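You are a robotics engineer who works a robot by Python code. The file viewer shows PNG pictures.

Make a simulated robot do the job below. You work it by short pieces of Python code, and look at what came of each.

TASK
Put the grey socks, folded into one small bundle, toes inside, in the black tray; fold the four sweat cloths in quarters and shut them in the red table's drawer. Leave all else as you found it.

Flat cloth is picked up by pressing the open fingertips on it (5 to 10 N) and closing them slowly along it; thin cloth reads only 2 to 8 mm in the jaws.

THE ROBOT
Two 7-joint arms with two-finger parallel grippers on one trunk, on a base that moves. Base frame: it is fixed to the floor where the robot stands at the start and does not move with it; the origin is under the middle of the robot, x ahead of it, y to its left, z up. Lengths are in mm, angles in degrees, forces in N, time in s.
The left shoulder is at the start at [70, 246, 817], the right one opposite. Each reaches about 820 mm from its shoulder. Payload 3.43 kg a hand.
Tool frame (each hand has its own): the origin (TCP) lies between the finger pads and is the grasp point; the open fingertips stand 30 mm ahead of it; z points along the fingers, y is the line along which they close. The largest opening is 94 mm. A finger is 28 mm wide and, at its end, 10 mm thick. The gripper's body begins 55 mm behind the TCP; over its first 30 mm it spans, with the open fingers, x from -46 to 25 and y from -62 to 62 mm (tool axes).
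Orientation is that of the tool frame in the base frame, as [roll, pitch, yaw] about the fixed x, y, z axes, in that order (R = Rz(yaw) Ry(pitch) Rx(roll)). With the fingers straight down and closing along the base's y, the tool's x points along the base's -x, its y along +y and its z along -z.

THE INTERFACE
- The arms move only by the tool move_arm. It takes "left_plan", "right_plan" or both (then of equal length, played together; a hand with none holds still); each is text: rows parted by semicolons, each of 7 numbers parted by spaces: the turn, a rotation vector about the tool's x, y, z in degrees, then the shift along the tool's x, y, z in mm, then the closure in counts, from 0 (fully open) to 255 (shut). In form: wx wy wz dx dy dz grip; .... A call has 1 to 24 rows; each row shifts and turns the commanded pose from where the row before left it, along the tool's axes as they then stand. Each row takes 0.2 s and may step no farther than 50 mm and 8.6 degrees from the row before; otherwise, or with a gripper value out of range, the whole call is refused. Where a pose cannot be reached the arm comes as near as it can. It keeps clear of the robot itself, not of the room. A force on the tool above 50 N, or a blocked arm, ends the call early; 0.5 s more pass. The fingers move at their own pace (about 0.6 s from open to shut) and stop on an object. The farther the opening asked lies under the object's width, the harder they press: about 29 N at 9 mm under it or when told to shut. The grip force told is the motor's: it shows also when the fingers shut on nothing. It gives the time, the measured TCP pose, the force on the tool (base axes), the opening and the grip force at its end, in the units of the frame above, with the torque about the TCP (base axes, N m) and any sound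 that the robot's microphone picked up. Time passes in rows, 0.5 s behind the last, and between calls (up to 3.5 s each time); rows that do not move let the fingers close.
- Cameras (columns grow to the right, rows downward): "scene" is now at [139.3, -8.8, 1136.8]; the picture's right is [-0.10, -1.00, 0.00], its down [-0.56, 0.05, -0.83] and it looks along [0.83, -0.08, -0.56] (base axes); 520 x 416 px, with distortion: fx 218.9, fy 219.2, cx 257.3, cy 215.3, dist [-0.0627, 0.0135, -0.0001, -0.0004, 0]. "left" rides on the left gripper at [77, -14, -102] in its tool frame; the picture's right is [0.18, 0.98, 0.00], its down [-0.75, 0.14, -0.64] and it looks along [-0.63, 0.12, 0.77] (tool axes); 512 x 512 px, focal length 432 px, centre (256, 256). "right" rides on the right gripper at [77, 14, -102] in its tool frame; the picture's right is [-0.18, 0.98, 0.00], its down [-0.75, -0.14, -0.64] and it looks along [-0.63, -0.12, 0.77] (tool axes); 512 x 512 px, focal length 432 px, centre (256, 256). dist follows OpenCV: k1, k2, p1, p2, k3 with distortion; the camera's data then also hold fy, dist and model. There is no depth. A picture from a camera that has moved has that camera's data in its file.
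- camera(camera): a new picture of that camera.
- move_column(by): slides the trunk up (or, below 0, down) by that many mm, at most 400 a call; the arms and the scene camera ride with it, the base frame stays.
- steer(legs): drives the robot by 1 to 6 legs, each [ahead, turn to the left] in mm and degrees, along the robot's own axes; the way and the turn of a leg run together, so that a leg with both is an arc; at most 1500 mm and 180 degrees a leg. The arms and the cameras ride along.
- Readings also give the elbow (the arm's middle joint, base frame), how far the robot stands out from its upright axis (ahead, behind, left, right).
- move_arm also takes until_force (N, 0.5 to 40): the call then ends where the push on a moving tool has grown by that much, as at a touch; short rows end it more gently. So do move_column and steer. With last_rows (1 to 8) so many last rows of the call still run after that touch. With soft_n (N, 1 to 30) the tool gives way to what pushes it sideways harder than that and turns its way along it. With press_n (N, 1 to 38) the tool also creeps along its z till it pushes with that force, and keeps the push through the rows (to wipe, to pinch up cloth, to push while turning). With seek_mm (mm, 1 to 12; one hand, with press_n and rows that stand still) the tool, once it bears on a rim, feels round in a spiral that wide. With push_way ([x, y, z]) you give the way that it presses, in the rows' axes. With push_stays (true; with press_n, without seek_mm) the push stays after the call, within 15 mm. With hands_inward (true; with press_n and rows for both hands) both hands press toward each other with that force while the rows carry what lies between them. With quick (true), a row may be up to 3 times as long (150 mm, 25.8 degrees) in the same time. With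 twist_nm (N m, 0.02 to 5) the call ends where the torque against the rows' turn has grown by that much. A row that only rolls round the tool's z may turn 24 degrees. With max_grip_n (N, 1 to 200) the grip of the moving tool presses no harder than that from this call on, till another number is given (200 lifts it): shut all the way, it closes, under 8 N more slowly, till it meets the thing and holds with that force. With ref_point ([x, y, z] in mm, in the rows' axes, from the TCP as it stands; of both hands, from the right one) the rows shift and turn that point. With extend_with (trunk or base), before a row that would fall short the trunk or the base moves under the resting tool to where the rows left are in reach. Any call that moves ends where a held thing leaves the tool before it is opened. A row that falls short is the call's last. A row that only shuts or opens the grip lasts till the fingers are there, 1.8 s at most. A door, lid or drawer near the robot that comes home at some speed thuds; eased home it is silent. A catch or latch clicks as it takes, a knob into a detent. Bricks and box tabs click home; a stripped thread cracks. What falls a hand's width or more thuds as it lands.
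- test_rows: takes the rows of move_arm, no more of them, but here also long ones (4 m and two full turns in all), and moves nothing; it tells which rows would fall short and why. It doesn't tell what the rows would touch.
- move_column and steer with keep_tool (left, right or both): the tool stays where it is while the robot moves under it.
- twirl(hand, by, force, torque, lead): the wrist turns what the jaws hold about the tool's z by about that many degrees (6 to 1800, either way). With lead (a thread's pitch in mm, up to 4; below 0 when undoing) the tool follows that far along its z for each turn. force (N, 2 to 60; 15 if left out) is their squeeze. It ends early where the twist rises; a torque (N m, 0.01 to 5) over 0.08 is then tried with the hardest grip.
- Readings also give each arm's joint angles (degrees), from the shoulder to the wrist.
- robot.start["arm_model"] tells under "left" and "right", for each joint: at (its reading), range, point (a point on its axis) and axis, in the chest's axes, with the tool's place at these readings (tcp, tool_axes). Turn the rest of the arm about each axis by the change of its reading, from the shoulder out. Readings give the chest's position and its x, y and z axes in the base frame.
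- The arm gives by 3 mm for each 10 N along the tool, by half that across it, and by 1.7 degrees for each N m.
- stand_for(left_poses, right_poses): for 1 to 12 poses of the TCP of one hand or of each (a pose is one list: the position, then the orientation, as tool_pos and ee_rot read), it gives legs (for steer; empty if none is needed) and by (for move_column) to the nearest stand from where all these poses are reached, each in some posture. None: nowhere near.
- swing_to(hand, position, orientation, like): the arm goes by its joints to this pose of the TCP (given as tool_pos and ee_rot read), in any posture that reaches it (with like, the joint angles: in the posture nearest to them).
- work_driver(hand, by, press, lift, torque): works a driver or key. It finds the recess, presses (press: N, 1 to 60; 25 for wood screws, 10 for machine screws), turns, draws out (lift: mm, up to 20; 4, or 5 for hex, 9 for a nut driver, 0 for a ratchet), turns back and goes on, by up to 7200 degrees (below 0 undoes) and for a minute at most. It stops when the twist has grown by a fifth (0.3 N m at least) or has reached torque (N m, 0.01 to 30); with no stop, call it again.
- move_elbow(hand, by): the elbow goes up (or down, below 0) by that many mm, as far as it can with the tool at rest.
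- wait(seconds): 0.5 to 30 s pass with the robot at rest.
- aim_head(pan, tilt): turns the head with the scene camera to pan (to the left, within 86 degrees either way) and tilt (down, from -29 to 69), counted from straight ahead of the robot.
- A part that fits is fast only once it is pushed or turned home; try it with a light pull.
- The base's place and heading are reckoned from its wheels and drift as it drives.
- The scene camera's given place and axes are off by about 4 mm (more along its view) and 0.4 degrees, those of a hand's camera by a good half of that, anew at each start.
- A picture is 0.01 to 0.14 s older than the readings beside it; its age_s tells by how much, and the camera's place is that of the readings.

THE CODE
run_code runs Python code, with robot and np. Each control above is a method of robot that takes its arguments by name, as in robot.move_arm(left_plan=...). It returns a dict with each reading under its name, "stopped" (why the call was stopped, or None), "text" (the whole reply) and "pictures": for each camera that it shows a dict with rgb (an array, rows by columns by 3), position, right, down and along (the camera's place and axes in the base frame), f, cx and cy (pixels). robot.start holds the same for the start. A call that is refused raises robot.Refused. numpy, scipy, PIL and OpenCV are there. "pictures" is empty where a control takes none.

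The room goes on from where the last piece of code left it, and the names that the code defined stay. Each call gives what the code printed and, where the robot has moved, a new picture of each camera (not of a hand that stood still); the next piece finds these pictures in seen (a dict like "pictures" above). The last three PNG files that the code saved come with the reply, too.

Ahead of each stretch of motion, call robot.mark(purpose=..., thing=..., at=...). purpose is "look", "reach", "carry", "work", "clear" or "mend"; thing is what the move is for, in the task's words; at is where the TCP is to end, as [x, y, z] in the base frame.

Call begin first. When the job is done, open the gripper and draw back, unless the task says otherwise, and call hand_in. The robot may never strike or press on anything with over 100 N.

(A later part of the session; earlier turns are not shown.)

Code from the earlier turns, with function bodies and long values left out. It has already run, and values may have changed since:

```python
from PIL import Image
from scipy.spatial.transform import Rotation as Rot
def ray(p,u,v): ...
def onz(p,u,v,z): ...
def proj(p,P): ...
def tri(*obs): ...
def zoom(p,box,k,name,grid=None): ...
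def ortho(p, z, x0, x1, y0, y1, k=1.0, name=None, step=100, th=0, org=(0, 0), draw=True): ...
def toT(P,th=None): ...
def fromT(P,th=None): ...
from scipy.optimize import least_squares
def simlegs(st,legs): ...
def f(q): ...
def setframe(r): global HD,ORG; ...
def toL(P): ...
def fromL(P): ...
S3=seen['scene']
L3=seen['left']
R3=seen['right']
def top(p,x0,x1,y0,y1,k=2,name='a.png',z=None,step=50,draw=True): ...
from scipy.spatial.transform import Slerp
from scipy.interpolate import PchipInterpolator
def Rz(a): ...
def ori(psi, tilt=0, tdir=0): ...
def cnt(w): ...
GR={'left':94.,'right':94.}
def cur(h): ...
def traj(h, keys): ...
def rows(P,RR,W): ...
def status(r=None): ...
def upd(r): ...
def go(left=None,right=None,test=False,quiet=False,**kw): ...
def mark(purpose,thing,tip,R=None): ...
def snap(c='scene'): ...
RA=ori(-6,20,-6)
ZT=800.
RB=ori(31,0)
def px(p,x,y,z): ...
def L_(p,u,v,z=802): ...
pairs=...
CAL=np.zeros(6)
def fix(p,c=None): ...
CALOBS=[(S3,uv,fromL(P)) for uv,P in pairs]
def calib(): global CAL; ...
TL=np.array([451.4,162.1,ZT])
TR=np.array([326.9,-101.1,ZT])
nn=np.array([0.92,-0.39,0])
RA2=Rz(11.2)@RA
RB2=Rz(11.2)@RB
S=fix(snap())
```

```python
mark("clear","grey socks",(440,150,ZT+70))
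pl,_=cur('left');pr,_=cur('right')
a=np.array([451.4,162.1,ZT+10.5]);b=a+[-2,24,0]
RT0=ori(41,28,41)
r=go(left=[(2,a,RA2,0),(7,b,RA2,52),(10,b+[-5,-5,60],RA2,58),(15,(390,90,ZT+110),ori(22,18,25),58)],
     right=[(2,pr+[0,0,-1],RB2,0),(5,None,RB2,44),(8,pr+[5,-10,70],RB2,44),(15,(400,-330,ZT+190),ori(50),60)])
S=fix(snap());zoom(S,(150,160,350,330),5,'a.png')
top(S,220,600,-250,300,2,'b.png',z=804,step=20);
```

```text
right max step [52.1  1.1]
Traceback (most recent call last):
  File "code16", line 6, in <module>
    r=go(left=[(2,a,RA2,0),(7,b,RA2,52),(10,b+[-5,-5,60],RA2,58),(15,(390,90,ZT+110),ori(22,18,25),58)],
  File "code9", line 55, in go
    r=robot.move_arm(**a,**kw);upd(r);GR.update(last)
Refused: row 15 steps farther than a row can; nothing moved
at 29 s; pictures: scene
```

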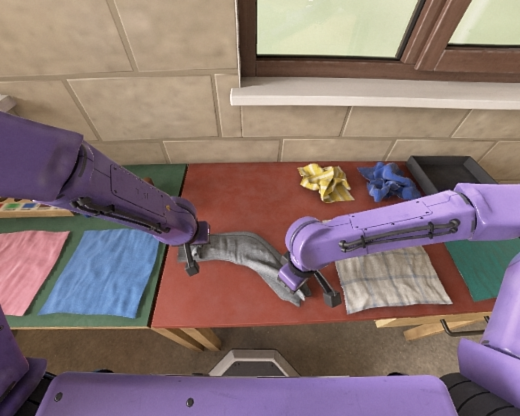

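```python
from scipy.interpolate import CubicHermiteSpline
def traj(h,keys):
    p0,R0=cur(h);ts=[0];ps=[p0];Rs=[R0];ws=[GR[h]]
    for t,p,R,w in keys:
        ts.append(t);ps.append(ps[-1] if p is None else np.array(p,float));Rs.append(Rs[-1] if R is None else R);ws.append(ws[-1] if w is None else w)
    n=int(ts[-1]);tt=np.arange(n+1);ps=np.array(ps);ts=np.array(ts,float)
    d=PchipInterpolator(ts,ps).derivative()(ts)
    d[0]=0.7*(ps[1]-ps[0])/(ts[1]-ts[0]);d[-1]=0.6*(ps[-1]-ps[-2])/(ts[-1]-ts[-2])
    P=CubicHermiteSpline(ts,ps,d)(tt)
    for i in range(1,len(ts)):   # segments that keep the opening moving at an even pace stay straight
        if ws[i]!=ws[i-1] and np.linalg.norm(ps[i]-ps[i-1])<45:
            m=(tt>=ts[i-1])&(tt<=ts[i]);P[m]=ps[i-1]+np.outer((tt[m]-ts[i-1])/(ts[i]-ts[i-1]),ps[i]-ps[i-1])
    RR=Slerp(ts,Rot.from_matrix(np.array(Rs)))(tt).as_matrix()
    return P,RR,np.interp(tt,ts,ws)
r=go(left=[(2,a,RA2,0),(7,b,RA2,52),(10,b+[-5,-5,60],RA2,58),(15,(390,90,ZT+110),ori(22,18,25),58)],
     right=[(2,pr+[0,0,-1],RB2,0),(5,None,RB2,44),(8,pr+[5,-10,70],RB2,44),(15,(400,-330,ZT+190),ori(50),60)])
S=fix(snap());zoom(S,(150,160,350,330),5,'a.png')
top(S,220,600,-250,300,2,'b.png',z=804,step=20);
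```

```text
left tip [389.6  90.  909.6] z [0.28, 0.13, -0.95] y [-0.38, 0.93, 0.02] F [ 1.1 -0.6 -0.5] w 59.1 gf 0.0 q [165.1, 5.0, 39.4, 129.5, -32.7, -49.6, 106.5] elb [ 166.9  253.2 1342. ]
right tip [ 400.5 -330.1  990.3] z [-0.0, -0.0, -1.0] y [-0.76, 0.64, 0.0] F [ 0.7  0.7 -0.1] w 61.0 gf 0.1 q [142.9, 76.7, 58.1, 118.9, -24.9, -127.9, 36.8] elb [ 136.6 -522.  1131. ]
t 32.7 stopped None chest [  -0.4    0.1 1067.6]
TEXT ["left joints allow a turn about the tool's z of: [350.0, -70.0]", "right joints allow a turn about the tool's z of: [140.0, -220.0]"]
at 33 s; pictures: scene, right, left, a.png, b.png
```

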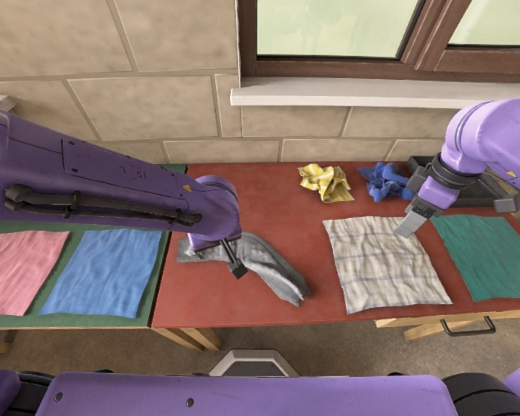

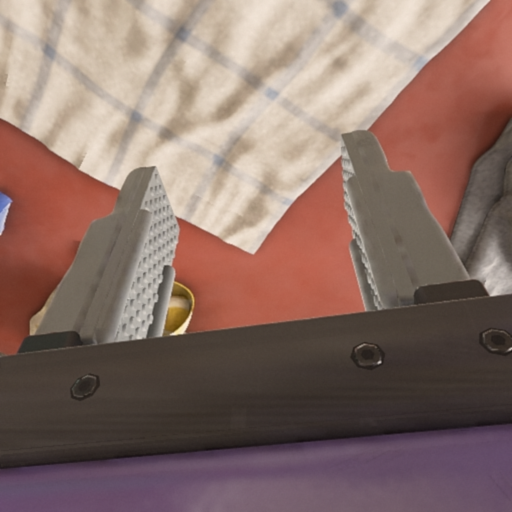

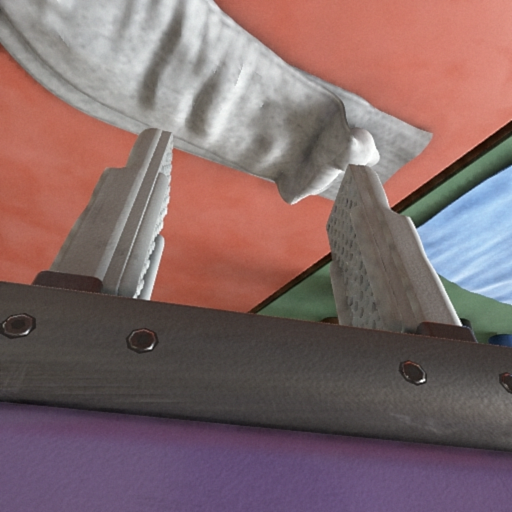

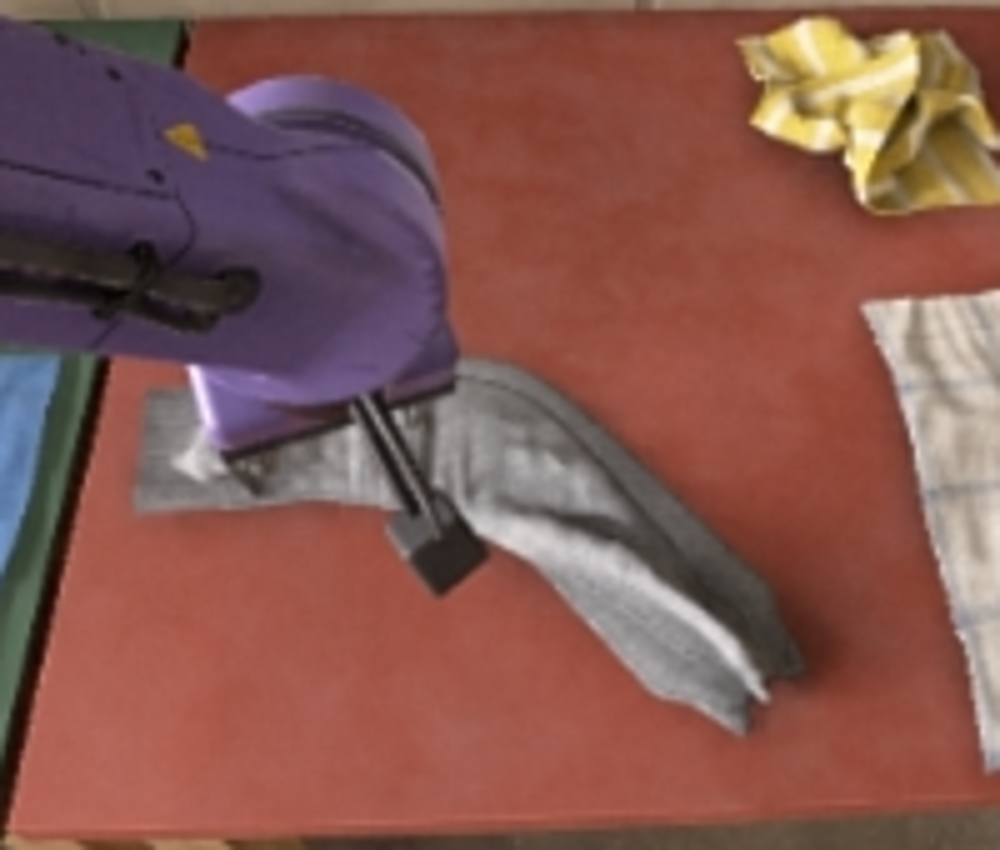

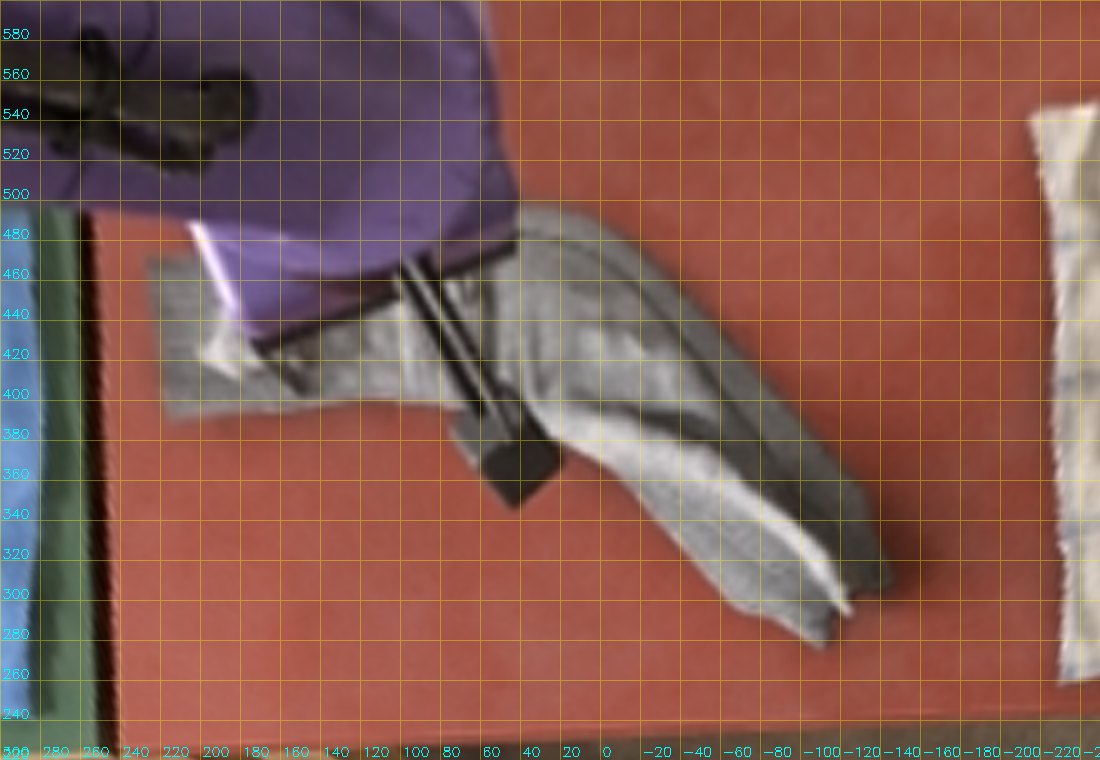

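```python
L5=snap('left');zoom(L5,(180,40,460,240),4,'a.png')
G0=np.array([318,-108,ZT+7]);G1=np.array([439,153,ZT+22])
RT0=ori(41,25,41);RT1=ori(96,50,-84)
Rm=ori(68,12,-112)
go(left=[(8,G0+[-5,-5,50],RT0,58),(10,G0,RT0,58),(17,(G0+G1)/2+[0,0,115],Rm,0),(24,G1,RT1,0)],test=True);
```

```text
left max step [37.7  6.7]
left hand would fall short: row 7, 8, 9, 10 (row 7: the arm would meet the robot's body; short by 8.0 mm and 1.0 degrees; another posture of the arm reaches the last pose; with extend_with the robot looks for a place from which the rows are in reach)
at 33 s; pictures: scene, a.png
```

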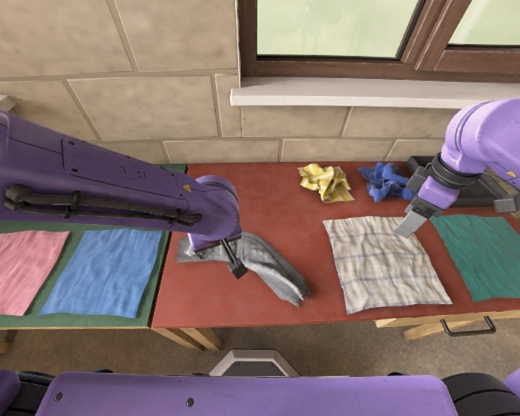

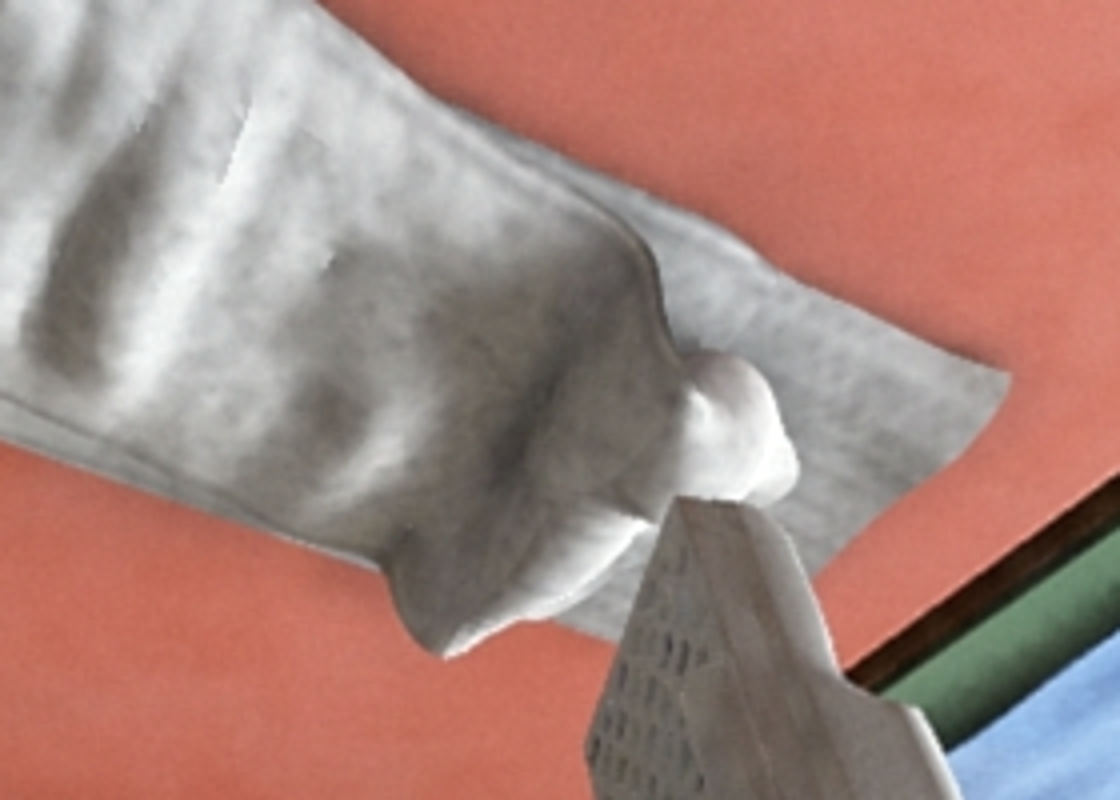

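```python
for t0,td in((0,41),(10,41),(15,41),(20,70),(25,80)):
    print(t0,td)
    RT0=ori(41,t0,td)
    go(left=[(8,G0+[0,0,50],RT0,58),(10,G0,RT0,58),(17,(G0+G1)/2+[0,0,115],ori(68,20,-112),0),(24,G1,RT1,0)],test=True);
```

```text
0 41
left max step [37.4  5.8]
every row is in reach
10 41
left max step [38.   5.8]
every row is in reach
15 41
left max step [38.3  6.3]
every row is in reach
20 70
left max step [38.7  6.8]
every row is in reach
25 80
left max step [39.   7.3]
left hand would fall short: row 8 (row 8: the arm would meet the robot's body; short by 7.0 mm and 2.0 degrees; another posture of the arm reaches the last pose; with extend_with the robot looks for a place from which the rows are in reach)
at 33 s; pictures: scene
```

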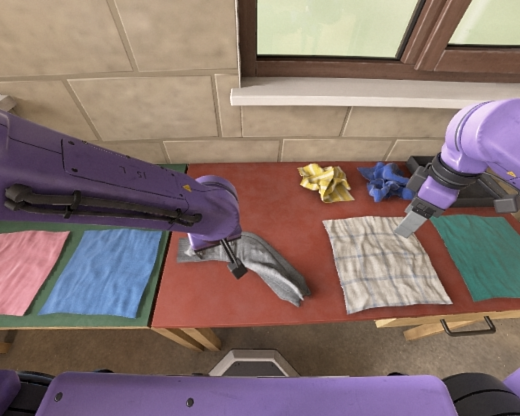

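```python
RT0=ori(41,15,41);G0=np.array([318,-107,ZT+6])
mark("reach","grey socks",G0,RT0)
go(left=[(7,G0+[3,5,55],RT0,52),(10,G0+[0,0,5],RT0,52)],quiet=True)
L6=snap('left');Image.fromarray(L6['rgb']).save('a.png')
mark("work","grey socks",G0,RT0)
pl,Rl=cur('left')
r=go(left=[(3,pl,None,52),(11,pl,None,0),(13,None,None,0)],press_n=7)
```

```text
left tip [ 318.9 -105.3  805.1] z [0.19, 0.17, -0.97] y [-0.66, 0.75, 0.0] F [ 1.  -2.   6.3] w 7.6 gf 4.6 q [125.9, -18.2, 63.7, 101.3, -45.2, -74.6, 166.3] elb [ 293.5  130.7 1213. ]
right tip [ 400.  -330.2  990.2] z [-0.0, -0.0, -1.0] y [-0.76, 0.65, 0.0] F [-0.   0.2 -0.7] w 61.0 gf 0.0 q [143.0, 76.7, 58.1, 118.9, -24.8, -128.0, 36.9] elb [ 136.6 -522.  1130. ]
t 45.0 stopped None chest [  -0.6   -0.  1067. ]
TEXT ["left joints allow a turn about the tool's z of: [360.0, 0.0]"]
at 45 s; pictures: scene, left, a.png
```

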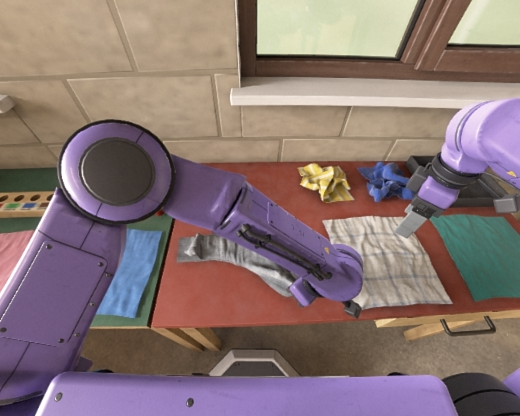

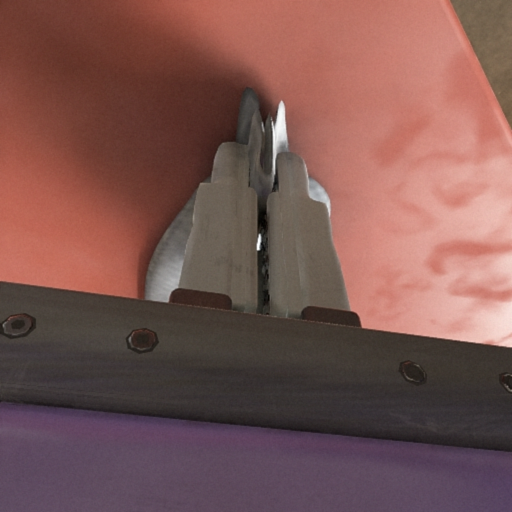

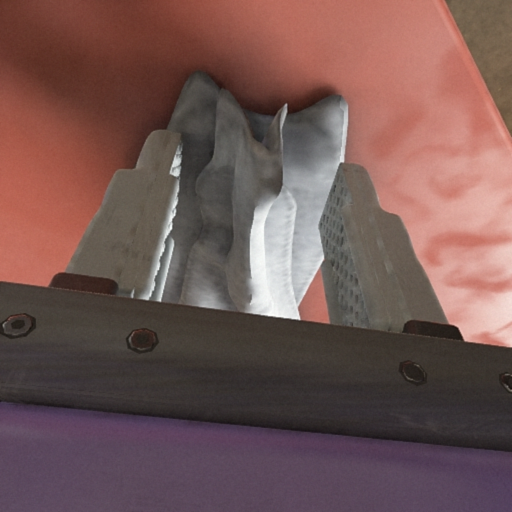

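```python
G0,_=cur('left');G1=np.array([441,140,ZT+25]);RT1=ori(96,55,-84)
def arc(A,B,hh,f):
    a=np.pi*f;return A+(B-A)*(1-np.cos(a))/2+np.array([0,0,hh*np.sin(a)])
keys=[(3,arc(G0,G1,105,.17),ori(46,8,41),0),(6,arc(G0,G1,105,.34),ori(56,6,-120),0),(9,arc(G0,G1,105,.5),ori(68,20,-112),0),(12,arc(G0,G1,100,.66),ori(81,35,-99),0),(15,arc(G0,G1,85,.83),ori(92,48,-88),0),(18,G1,RT1,0)]
mark("work","grey socks",G1,RT1)
t=go(left=keys,test=True)
if 'every row' in t['text']:
    r=go(left=keys)
    S=fix(snap());zoom(S,(150,160,350,330),5,'a.png')
    top(S,220,600,-250,300,2,'b.png',z=808,step=20);
```

```text
left max step [25.8  6.6]
every row is in reach
left tip [442.1 139.9 823.9] z [0.08, -0.82, -0.57] y [-1.0, -0.1, -0.0] F [-2.   0.2  1.4] w 7.0 gf 3.3 q [109.2, 70.7, 48.3, 116.5, -21.3, -42.0, 107.8] elb [ 186.1  512.1 1087. ]
right tip [ 400.  -330.   990.3] z [-0.0, -0.0, -1.0] y [-0.76, 0.65, 0.0] F [-0.2 -0.1 -0.2] w 61.0 gf 0.0 q [142.9, 76.7, 58.1, 118.9, -24.9, -127.9, 36.9] elb [ 136.6 -522.  1131. ]
t 49.1 stopped None chest [  -0.8    0.1 1067.2]
TEXT ["left joints allow a turn about the tool's z of: [300.0, -120.0]"]
at 49 s; pictures: scene, left, a.png, b.png
```

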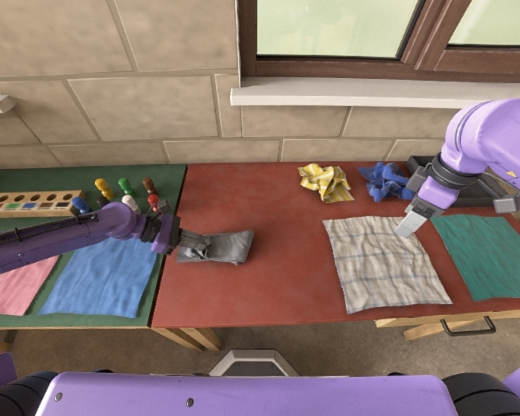

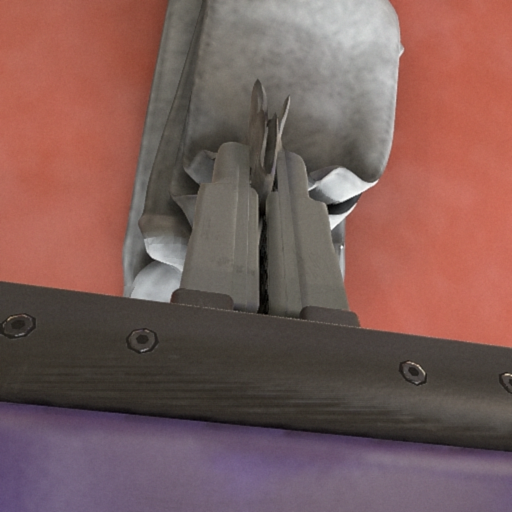

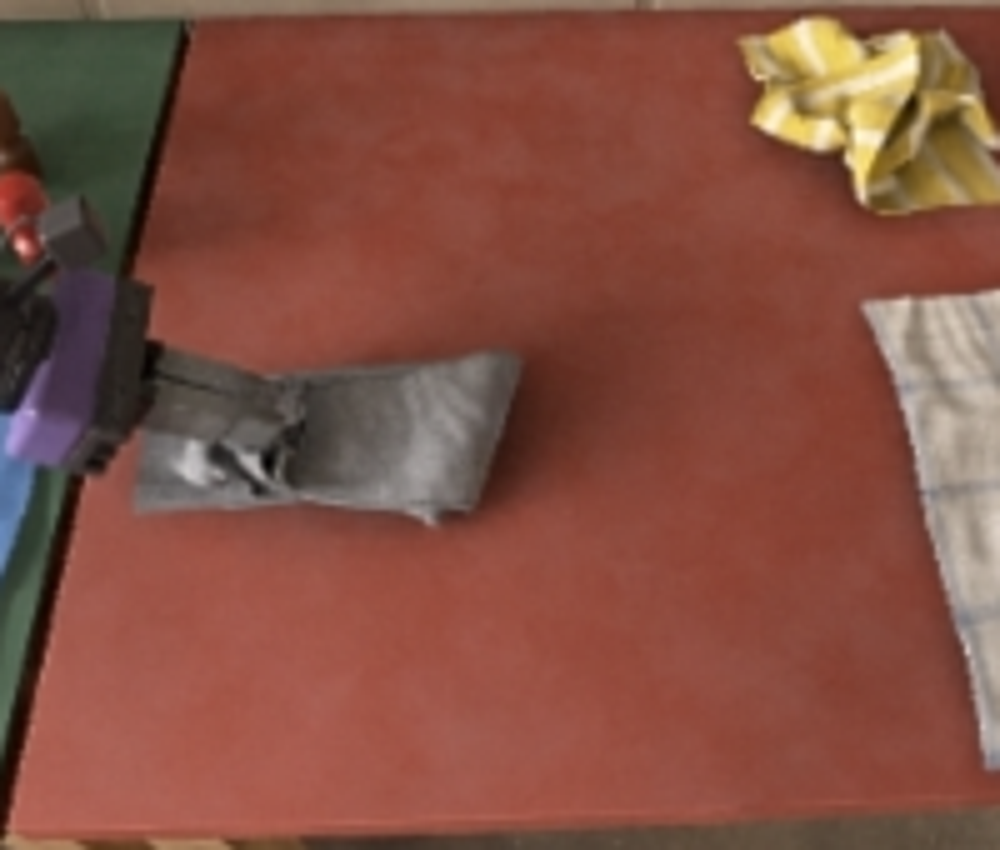

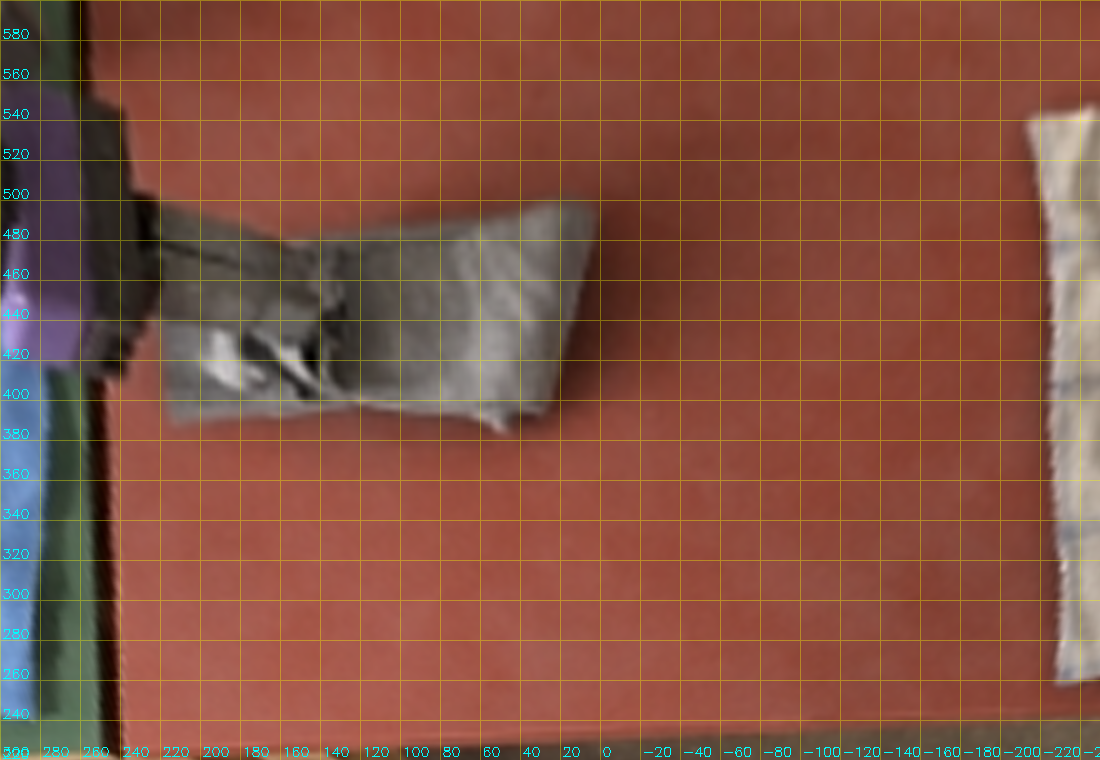

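```python
mark("reach","grey socks",(446,30,ZT+5))
pl,Rl=cur('left')
RH0=ori(-13)
keys=[(2,pl+[0,8,0],RT1,0),(4,pl+[0,10,0],RT1,36),(7,pl+[0,32,50],ori(88,44,-88),36),(14,(448,95,ZT+105),ori(38,20,-90),40),(21,(446,30,ZT+62),RH0,42)]
t=go(left=keys,test=True)
if 'every row' in t['text']:
    r=go(left=keys)
    S=fix(snap());zoom(S,(150,160,350,330),5,'a.png')
    top(snap('right'),300,600,-100,300,3,'b.png',z=815,step=20);
    top(snap('left'),350,600,-80,200,3,'c.png',z=812,step=20);
```

```text
left max step [25.5  7.8]
every row is in reach
left tip [446.7  29.6 860.9] z [0.0, 0.0, -1.0] y [0.22, 0.97, 0.0] F [1.  0.1 0.2] w 42.4 gf 0.1 q [117.2, 20.9, 63.9, 103.2, -43.6, -83.7, 83.7] elb [ 324.5  324.6 1183. ]
right tip [ 400.3 -329.9  990.2] z [-0.0, -0.0, -1.0] y [-0.76, 0.65, 0.0] F [ 0.5  0.5 -0.7] w 61.0 gf 0.0 q [143.1, 76.6, 58.1, 118.8, -24.6, -128.1, 37.0] elb [ 137.6 -521.8 1130. ]
t 54.0 stopped None chest [  -0.4    0.2 1066.1]
TEXT ["left joints allow a turn about the tool's z of: [300.0, -140.0]"]
at 54 s; pictures: scene, left, a.png, b.png, c.png
```

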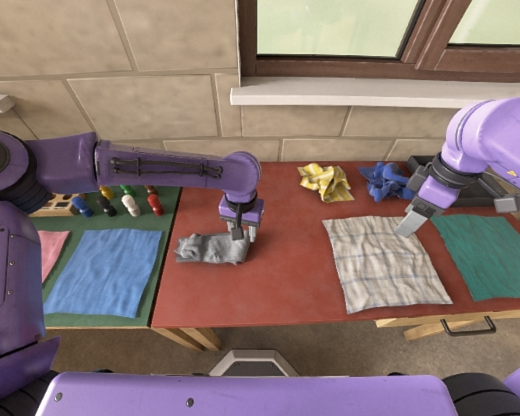

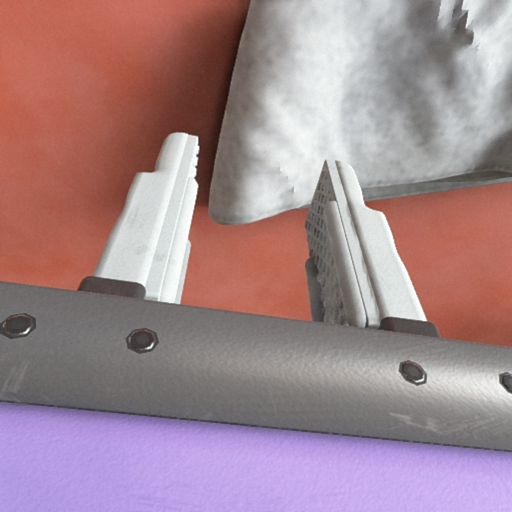

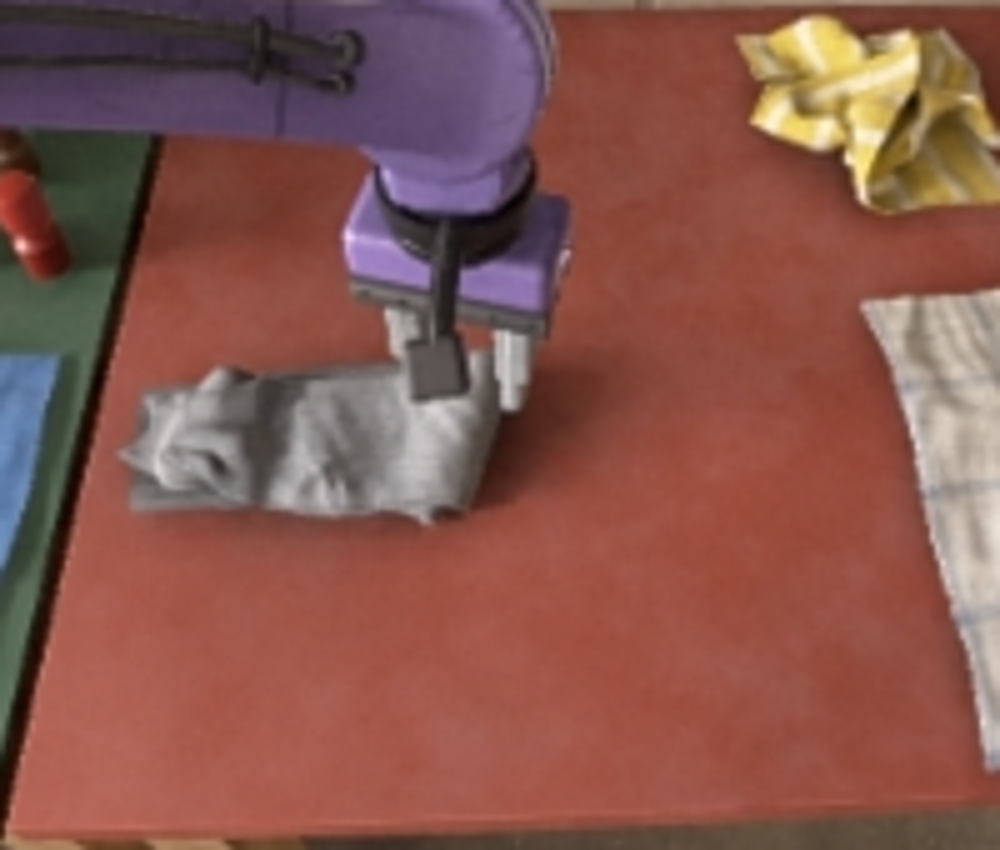

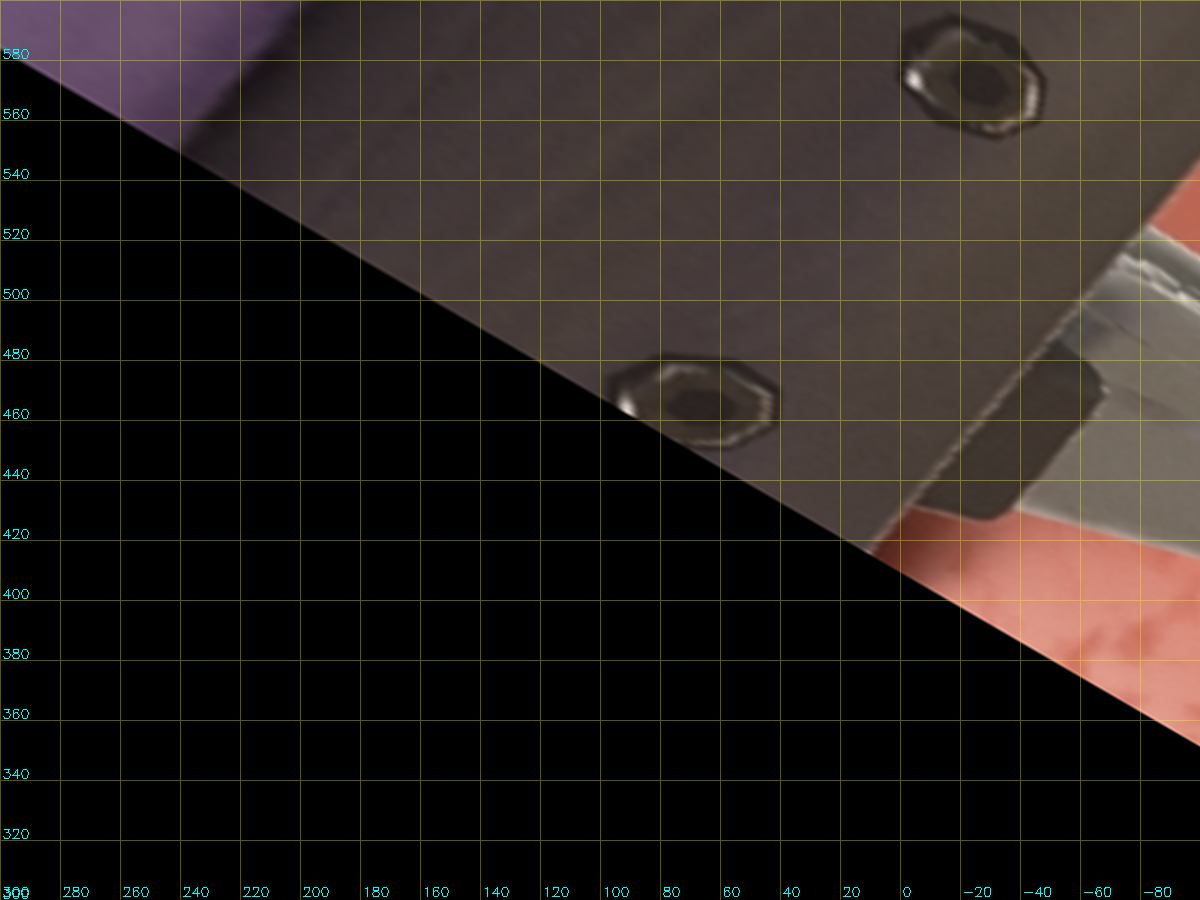

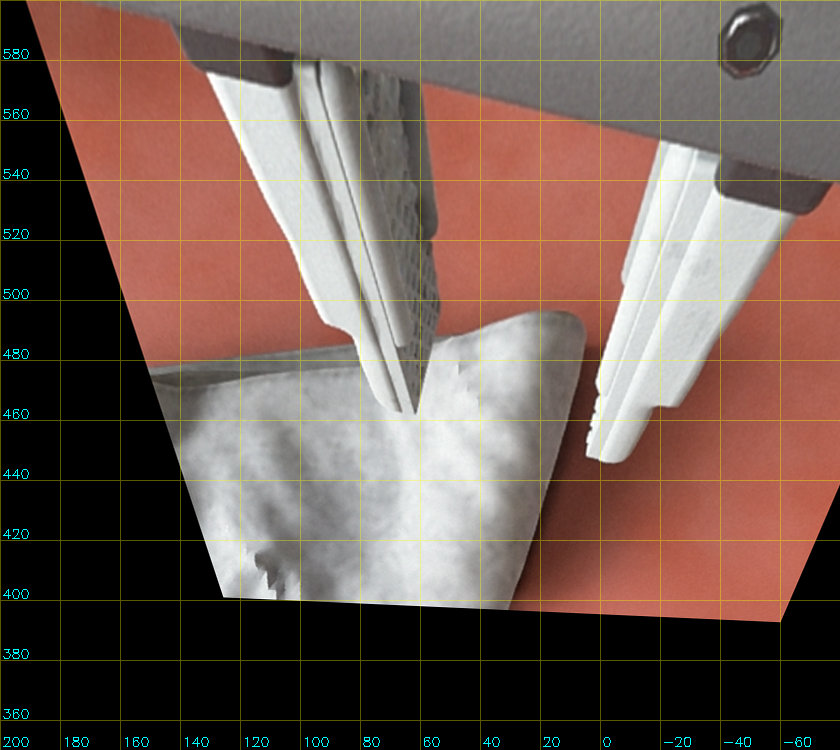

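```python
def avg(c='scene',n=6):
    ps=[snap(c) for i in range(n)];q=dict(ps[0]);q['rgb']=np.clip(np.mean([p['rgb'] for p in ps],0),0,255).astype(np.uint8)
    return fix(q) if c=='scene' else q
S=avg()
im=Image.fromarray(S['rgb']).crop((165,220,265,280)).resize((1400,840),Image.LANCZOS);im.save('a.png')
top(S,360,520,-20,260,5,'b.png',z=820,step=20);
```

```text
at 54 s; pictures: a.png, b.png
```

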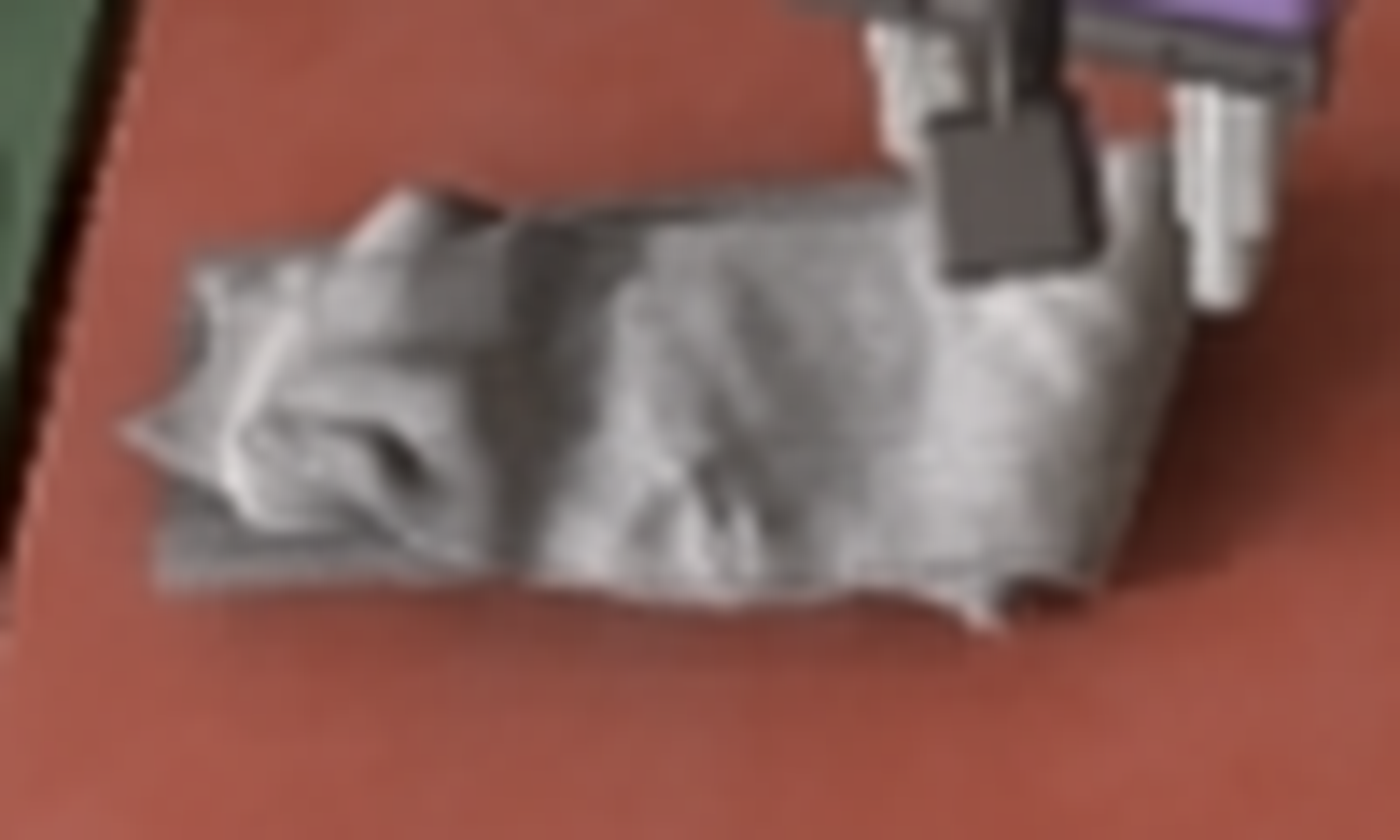

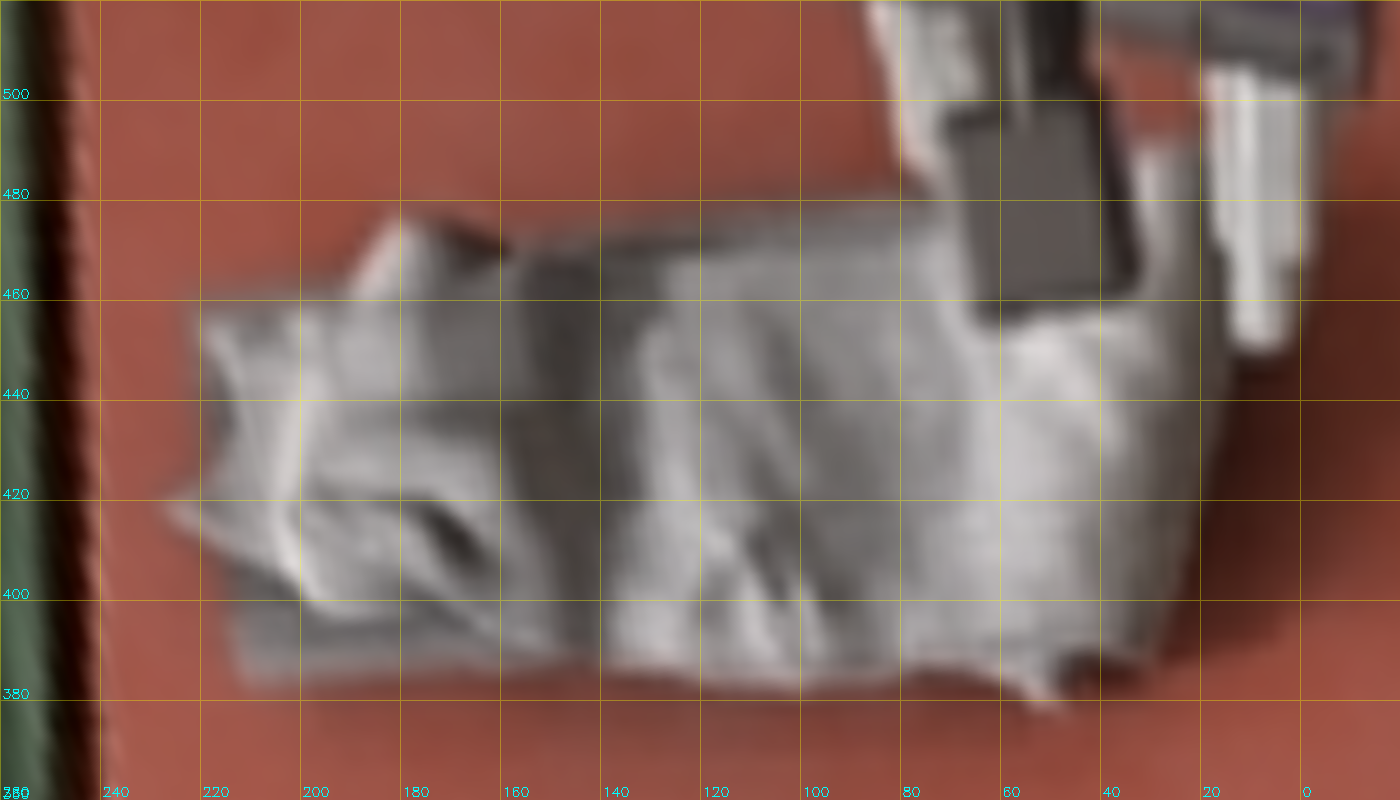

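```python
RH0=ori(-15);yv=RH0[:,1];E=np.array([443,12,ZT+10.3])
mark("work","grey socks",E+5*yv)
r=go(left=[(3,E+29*yv+[0,0,22],RH0,58),(6,E+29*yv,RH0,58),(7,None,None,58),(16,E+4*yv,RH0,8),(17,None,None,0),(18,None,None,0)])
S=avg()
top(S,360,520,-40,260,4,'b.png',z=815,step=20);
```

```text
left tip [444.1  16.1 810.7] z [-0.0, 0.01, -1.0] y [0.26, 0.97, 0.01] F [ 0.1 -0.1  1.3] w 7.3 gf 24.7 q [110.5, 17.8, 62.9, 101.6, -51.2, -79.4, 83.5] elb [ 340.4  309.9 1154. ]
right tip [ 400.2 -330.1  990. ] z [-0.0, -0.0, -1.0] y [-0.76, 0.65, 0.0] F [ 0.3  0.5 -0.6] w 61.0 gf 0.1 q [142.9, 76.7, 58.1, 119.0, -25.0, -127.8, 36.8] elb [ 136.6 -522.  1131. ]
t 58.1 stopped None chest [  -0.4    0.1 1067.9]
TEXT ["left joints allow a turn about the tool's z of: [290.0, -130.0]"]
at 58 s; pictures: scene, left, b.png
```

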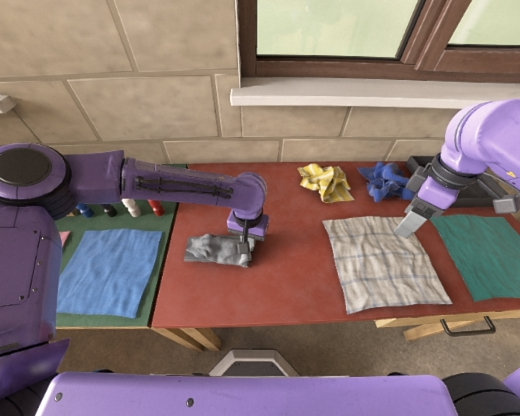

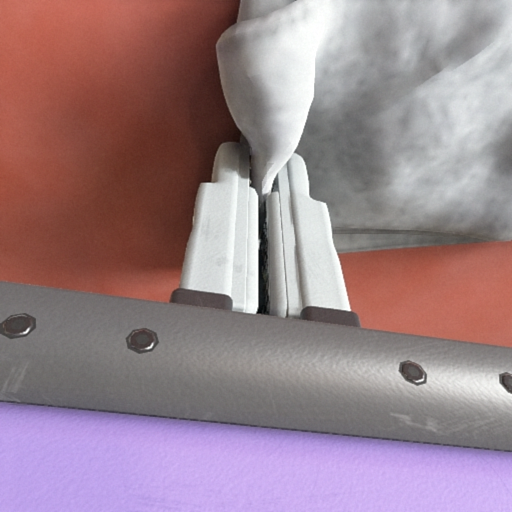

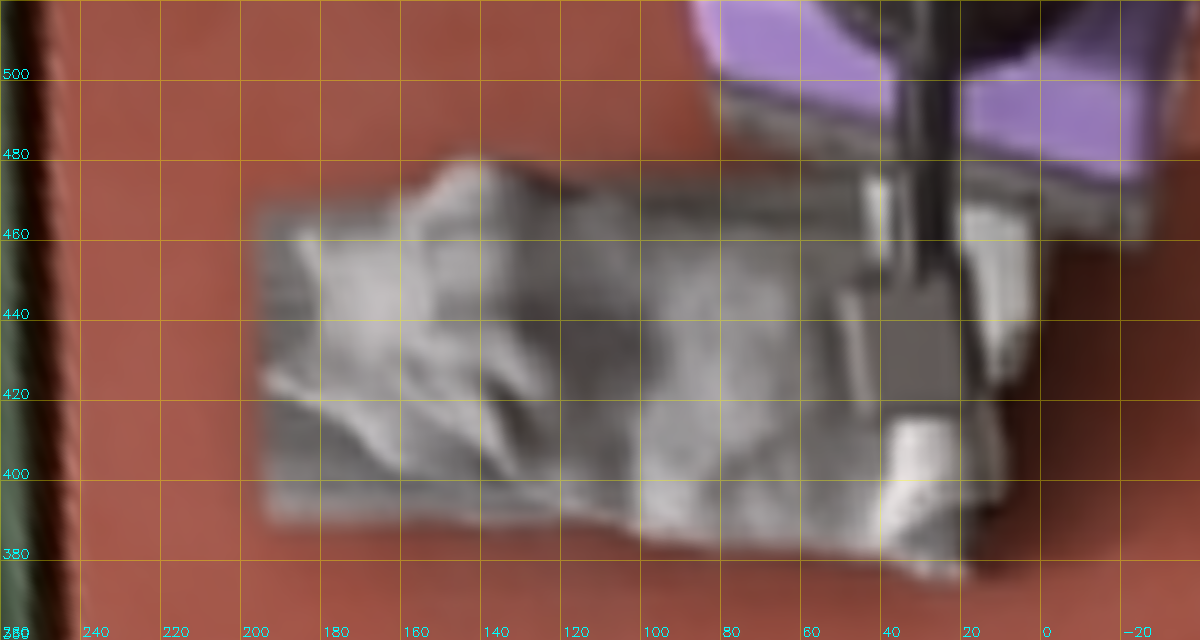

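```python
G0,_=cur('left');G1=np.array([442,196,ZT+32]);RH1=ori(14,55,-76)
keys=[(3,arc(G0,G1,70,.2),ori(-12,4,-100),0),(6,arc(G0,G1,72,.4),ori(-5,16,-95),0),(9,arc(G0,G1,70,.6),ori(4,32,-86),0),(12,arc(G0,G1,60,.8),ori(11,46,-79),0),(15,G1,RH1,0)]
mark("work","grey socks",G1,RH1)
t=go(left=keys,test=True)
if 'every row' in t['text']:
    r=go(left=keys)
    S=avg()
    Image.fromarray(S['rgb']).crop((155,210,255,280)).resize((1200,840),Image.LANCZOS).save('a.png')
    top(S,360,520,40,280,4,'b.png',z=815,step=20);
```

```text
left max step [22.   6.1]
every row is in reach
left tip [441.9 196.2 830.8] z [0.2, -0.8, -0.57] y [-0.14, 0.55, -0.82] F [-0.6  0.5 -1.1] w 7.0 gf 24.5 q [98.2, 85.0, 62.3, 119.4, -31.0, -46.4, 27.6] elb [ 122.4  532.7 1060. ]
right tip [ 400.3 -329.8  990.2] z [-0.0, -0.0, -1.0] y [-0.76, 0.65, 0.0] F [ 0.1  0.  -0.3] w 61.0 gf 0.1 q [143.0, 76.6, 58.1, 118.9, -24.7, -128.0, 36.9] elb [ 136.6 -522.  1130. ]
t 61.8 stopped None chest [  -0.5    0.3 1066.6]
TEXT ["left joints allow a turn about the tool's z of: [200.0, -210.0]"]
at 62 s; pictures: scene, left, a.png, b.png
```

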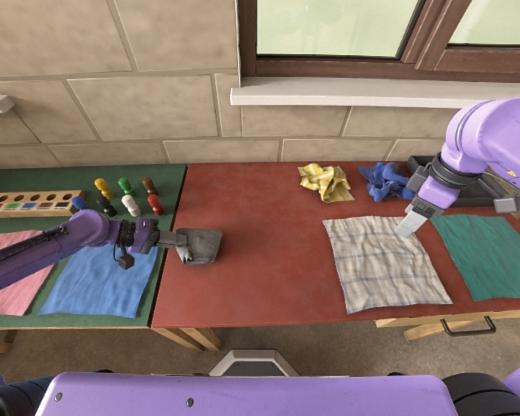

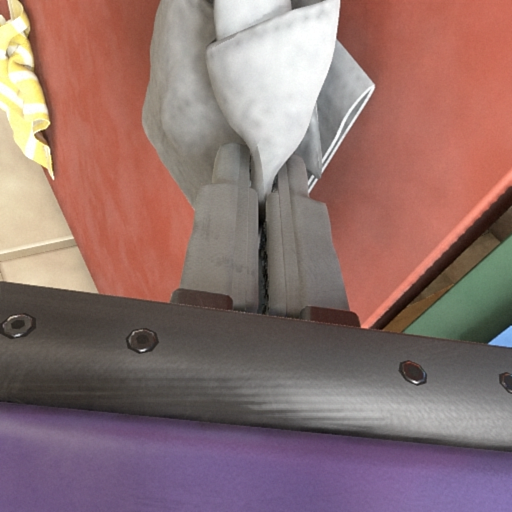

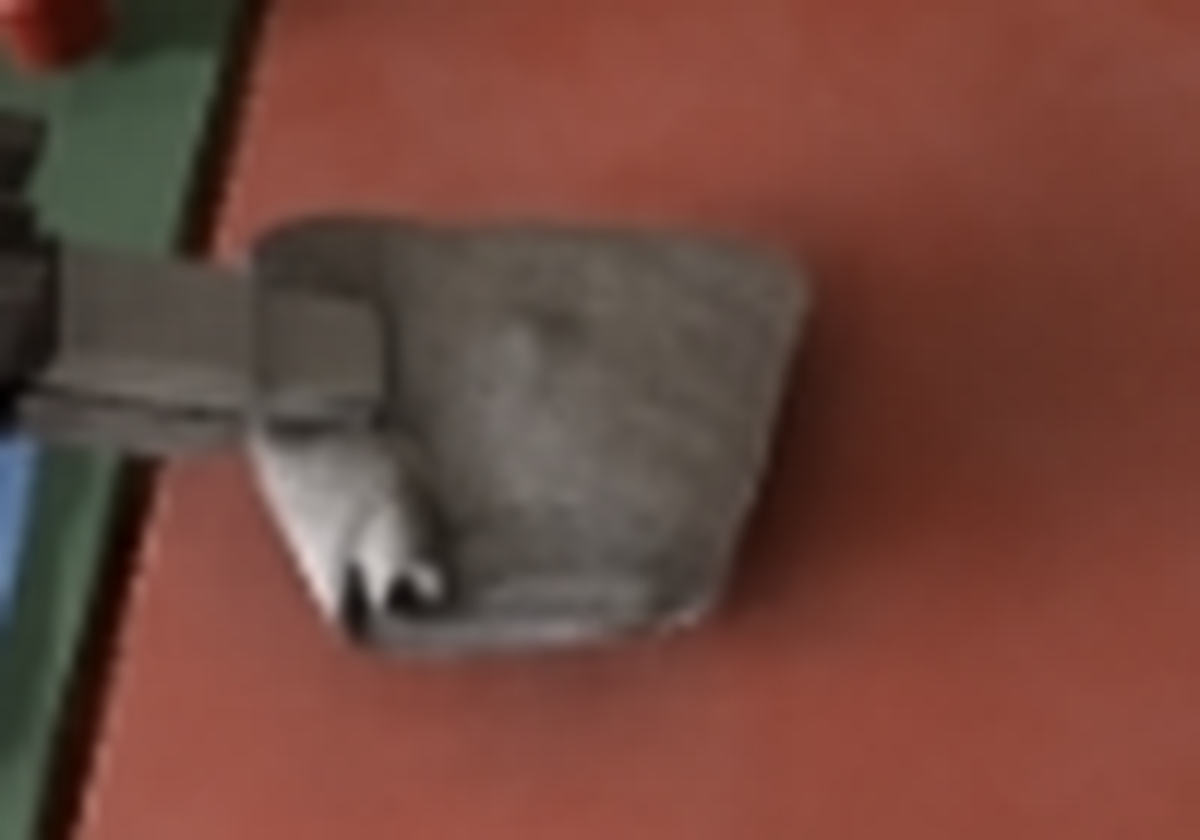

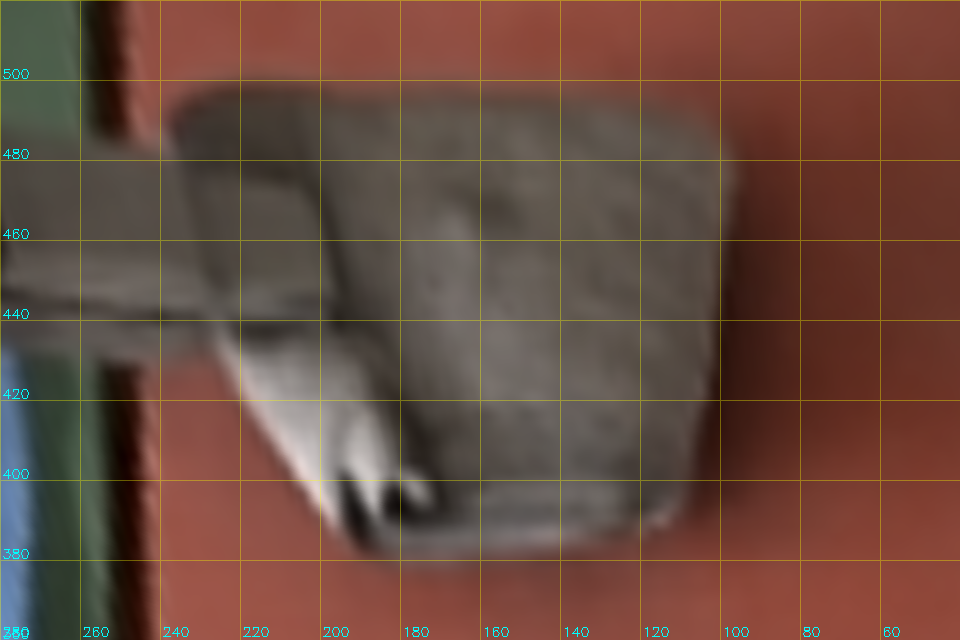

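```python
pl,Rl=cur('left');zt=Rl[:,2];yt=Rl[:,1]
mark("clear","grey socks",(430,330,ZT+170))
a=pl+[0,0,-4]
r=go(left=[(1,a,RH1,0),(4,a-7*yt,RH1,24),(8,a-7*yt-45*zt,RH1,26),(15,(430,330,ZT+170),ori(45,12,-60),30)])
S=avg()
Image.fromarray(S['rgb']).crop((155,210,255,280)).resize((1200,840),Image.LANCZOS).save('a.png')
top(S,360,520,40,280,4,'b.png',z=815,step=20);
```

```text
left tip [430.8 329.8 969.8] z [0.1, -0.18, -0.98] y [-0.69, 0.69, -0.2] F [ 0.3 -0.4 -0.1] w 30.2 gf 0.0 q [117.1, 83.1, 81.7, 116.7, -34.7, -115.7, 119.0] elb [ 128.2  529.9 1091.9]
right tip [ 400.3 -330.   990.1] z [-0.0, -0.0, -1.0] y [-0.76, 0.65, 0.0] F [-0.1 -0.  -0.5] w 61.0 gf 0.0 q [143.0, 76.6, 58.1, 118.9, -24.7, -128.0, 37.0] elb [ 136.6 -522.  1130. ]
t 65.6 stopped None chest [  -0.3    0.1 1066.6]
TEXT ["left joints allow a turn about the tool's z of: [290.0, -50.0]"]
at 66 s; pictures: scene, left, a.png, b.png
```

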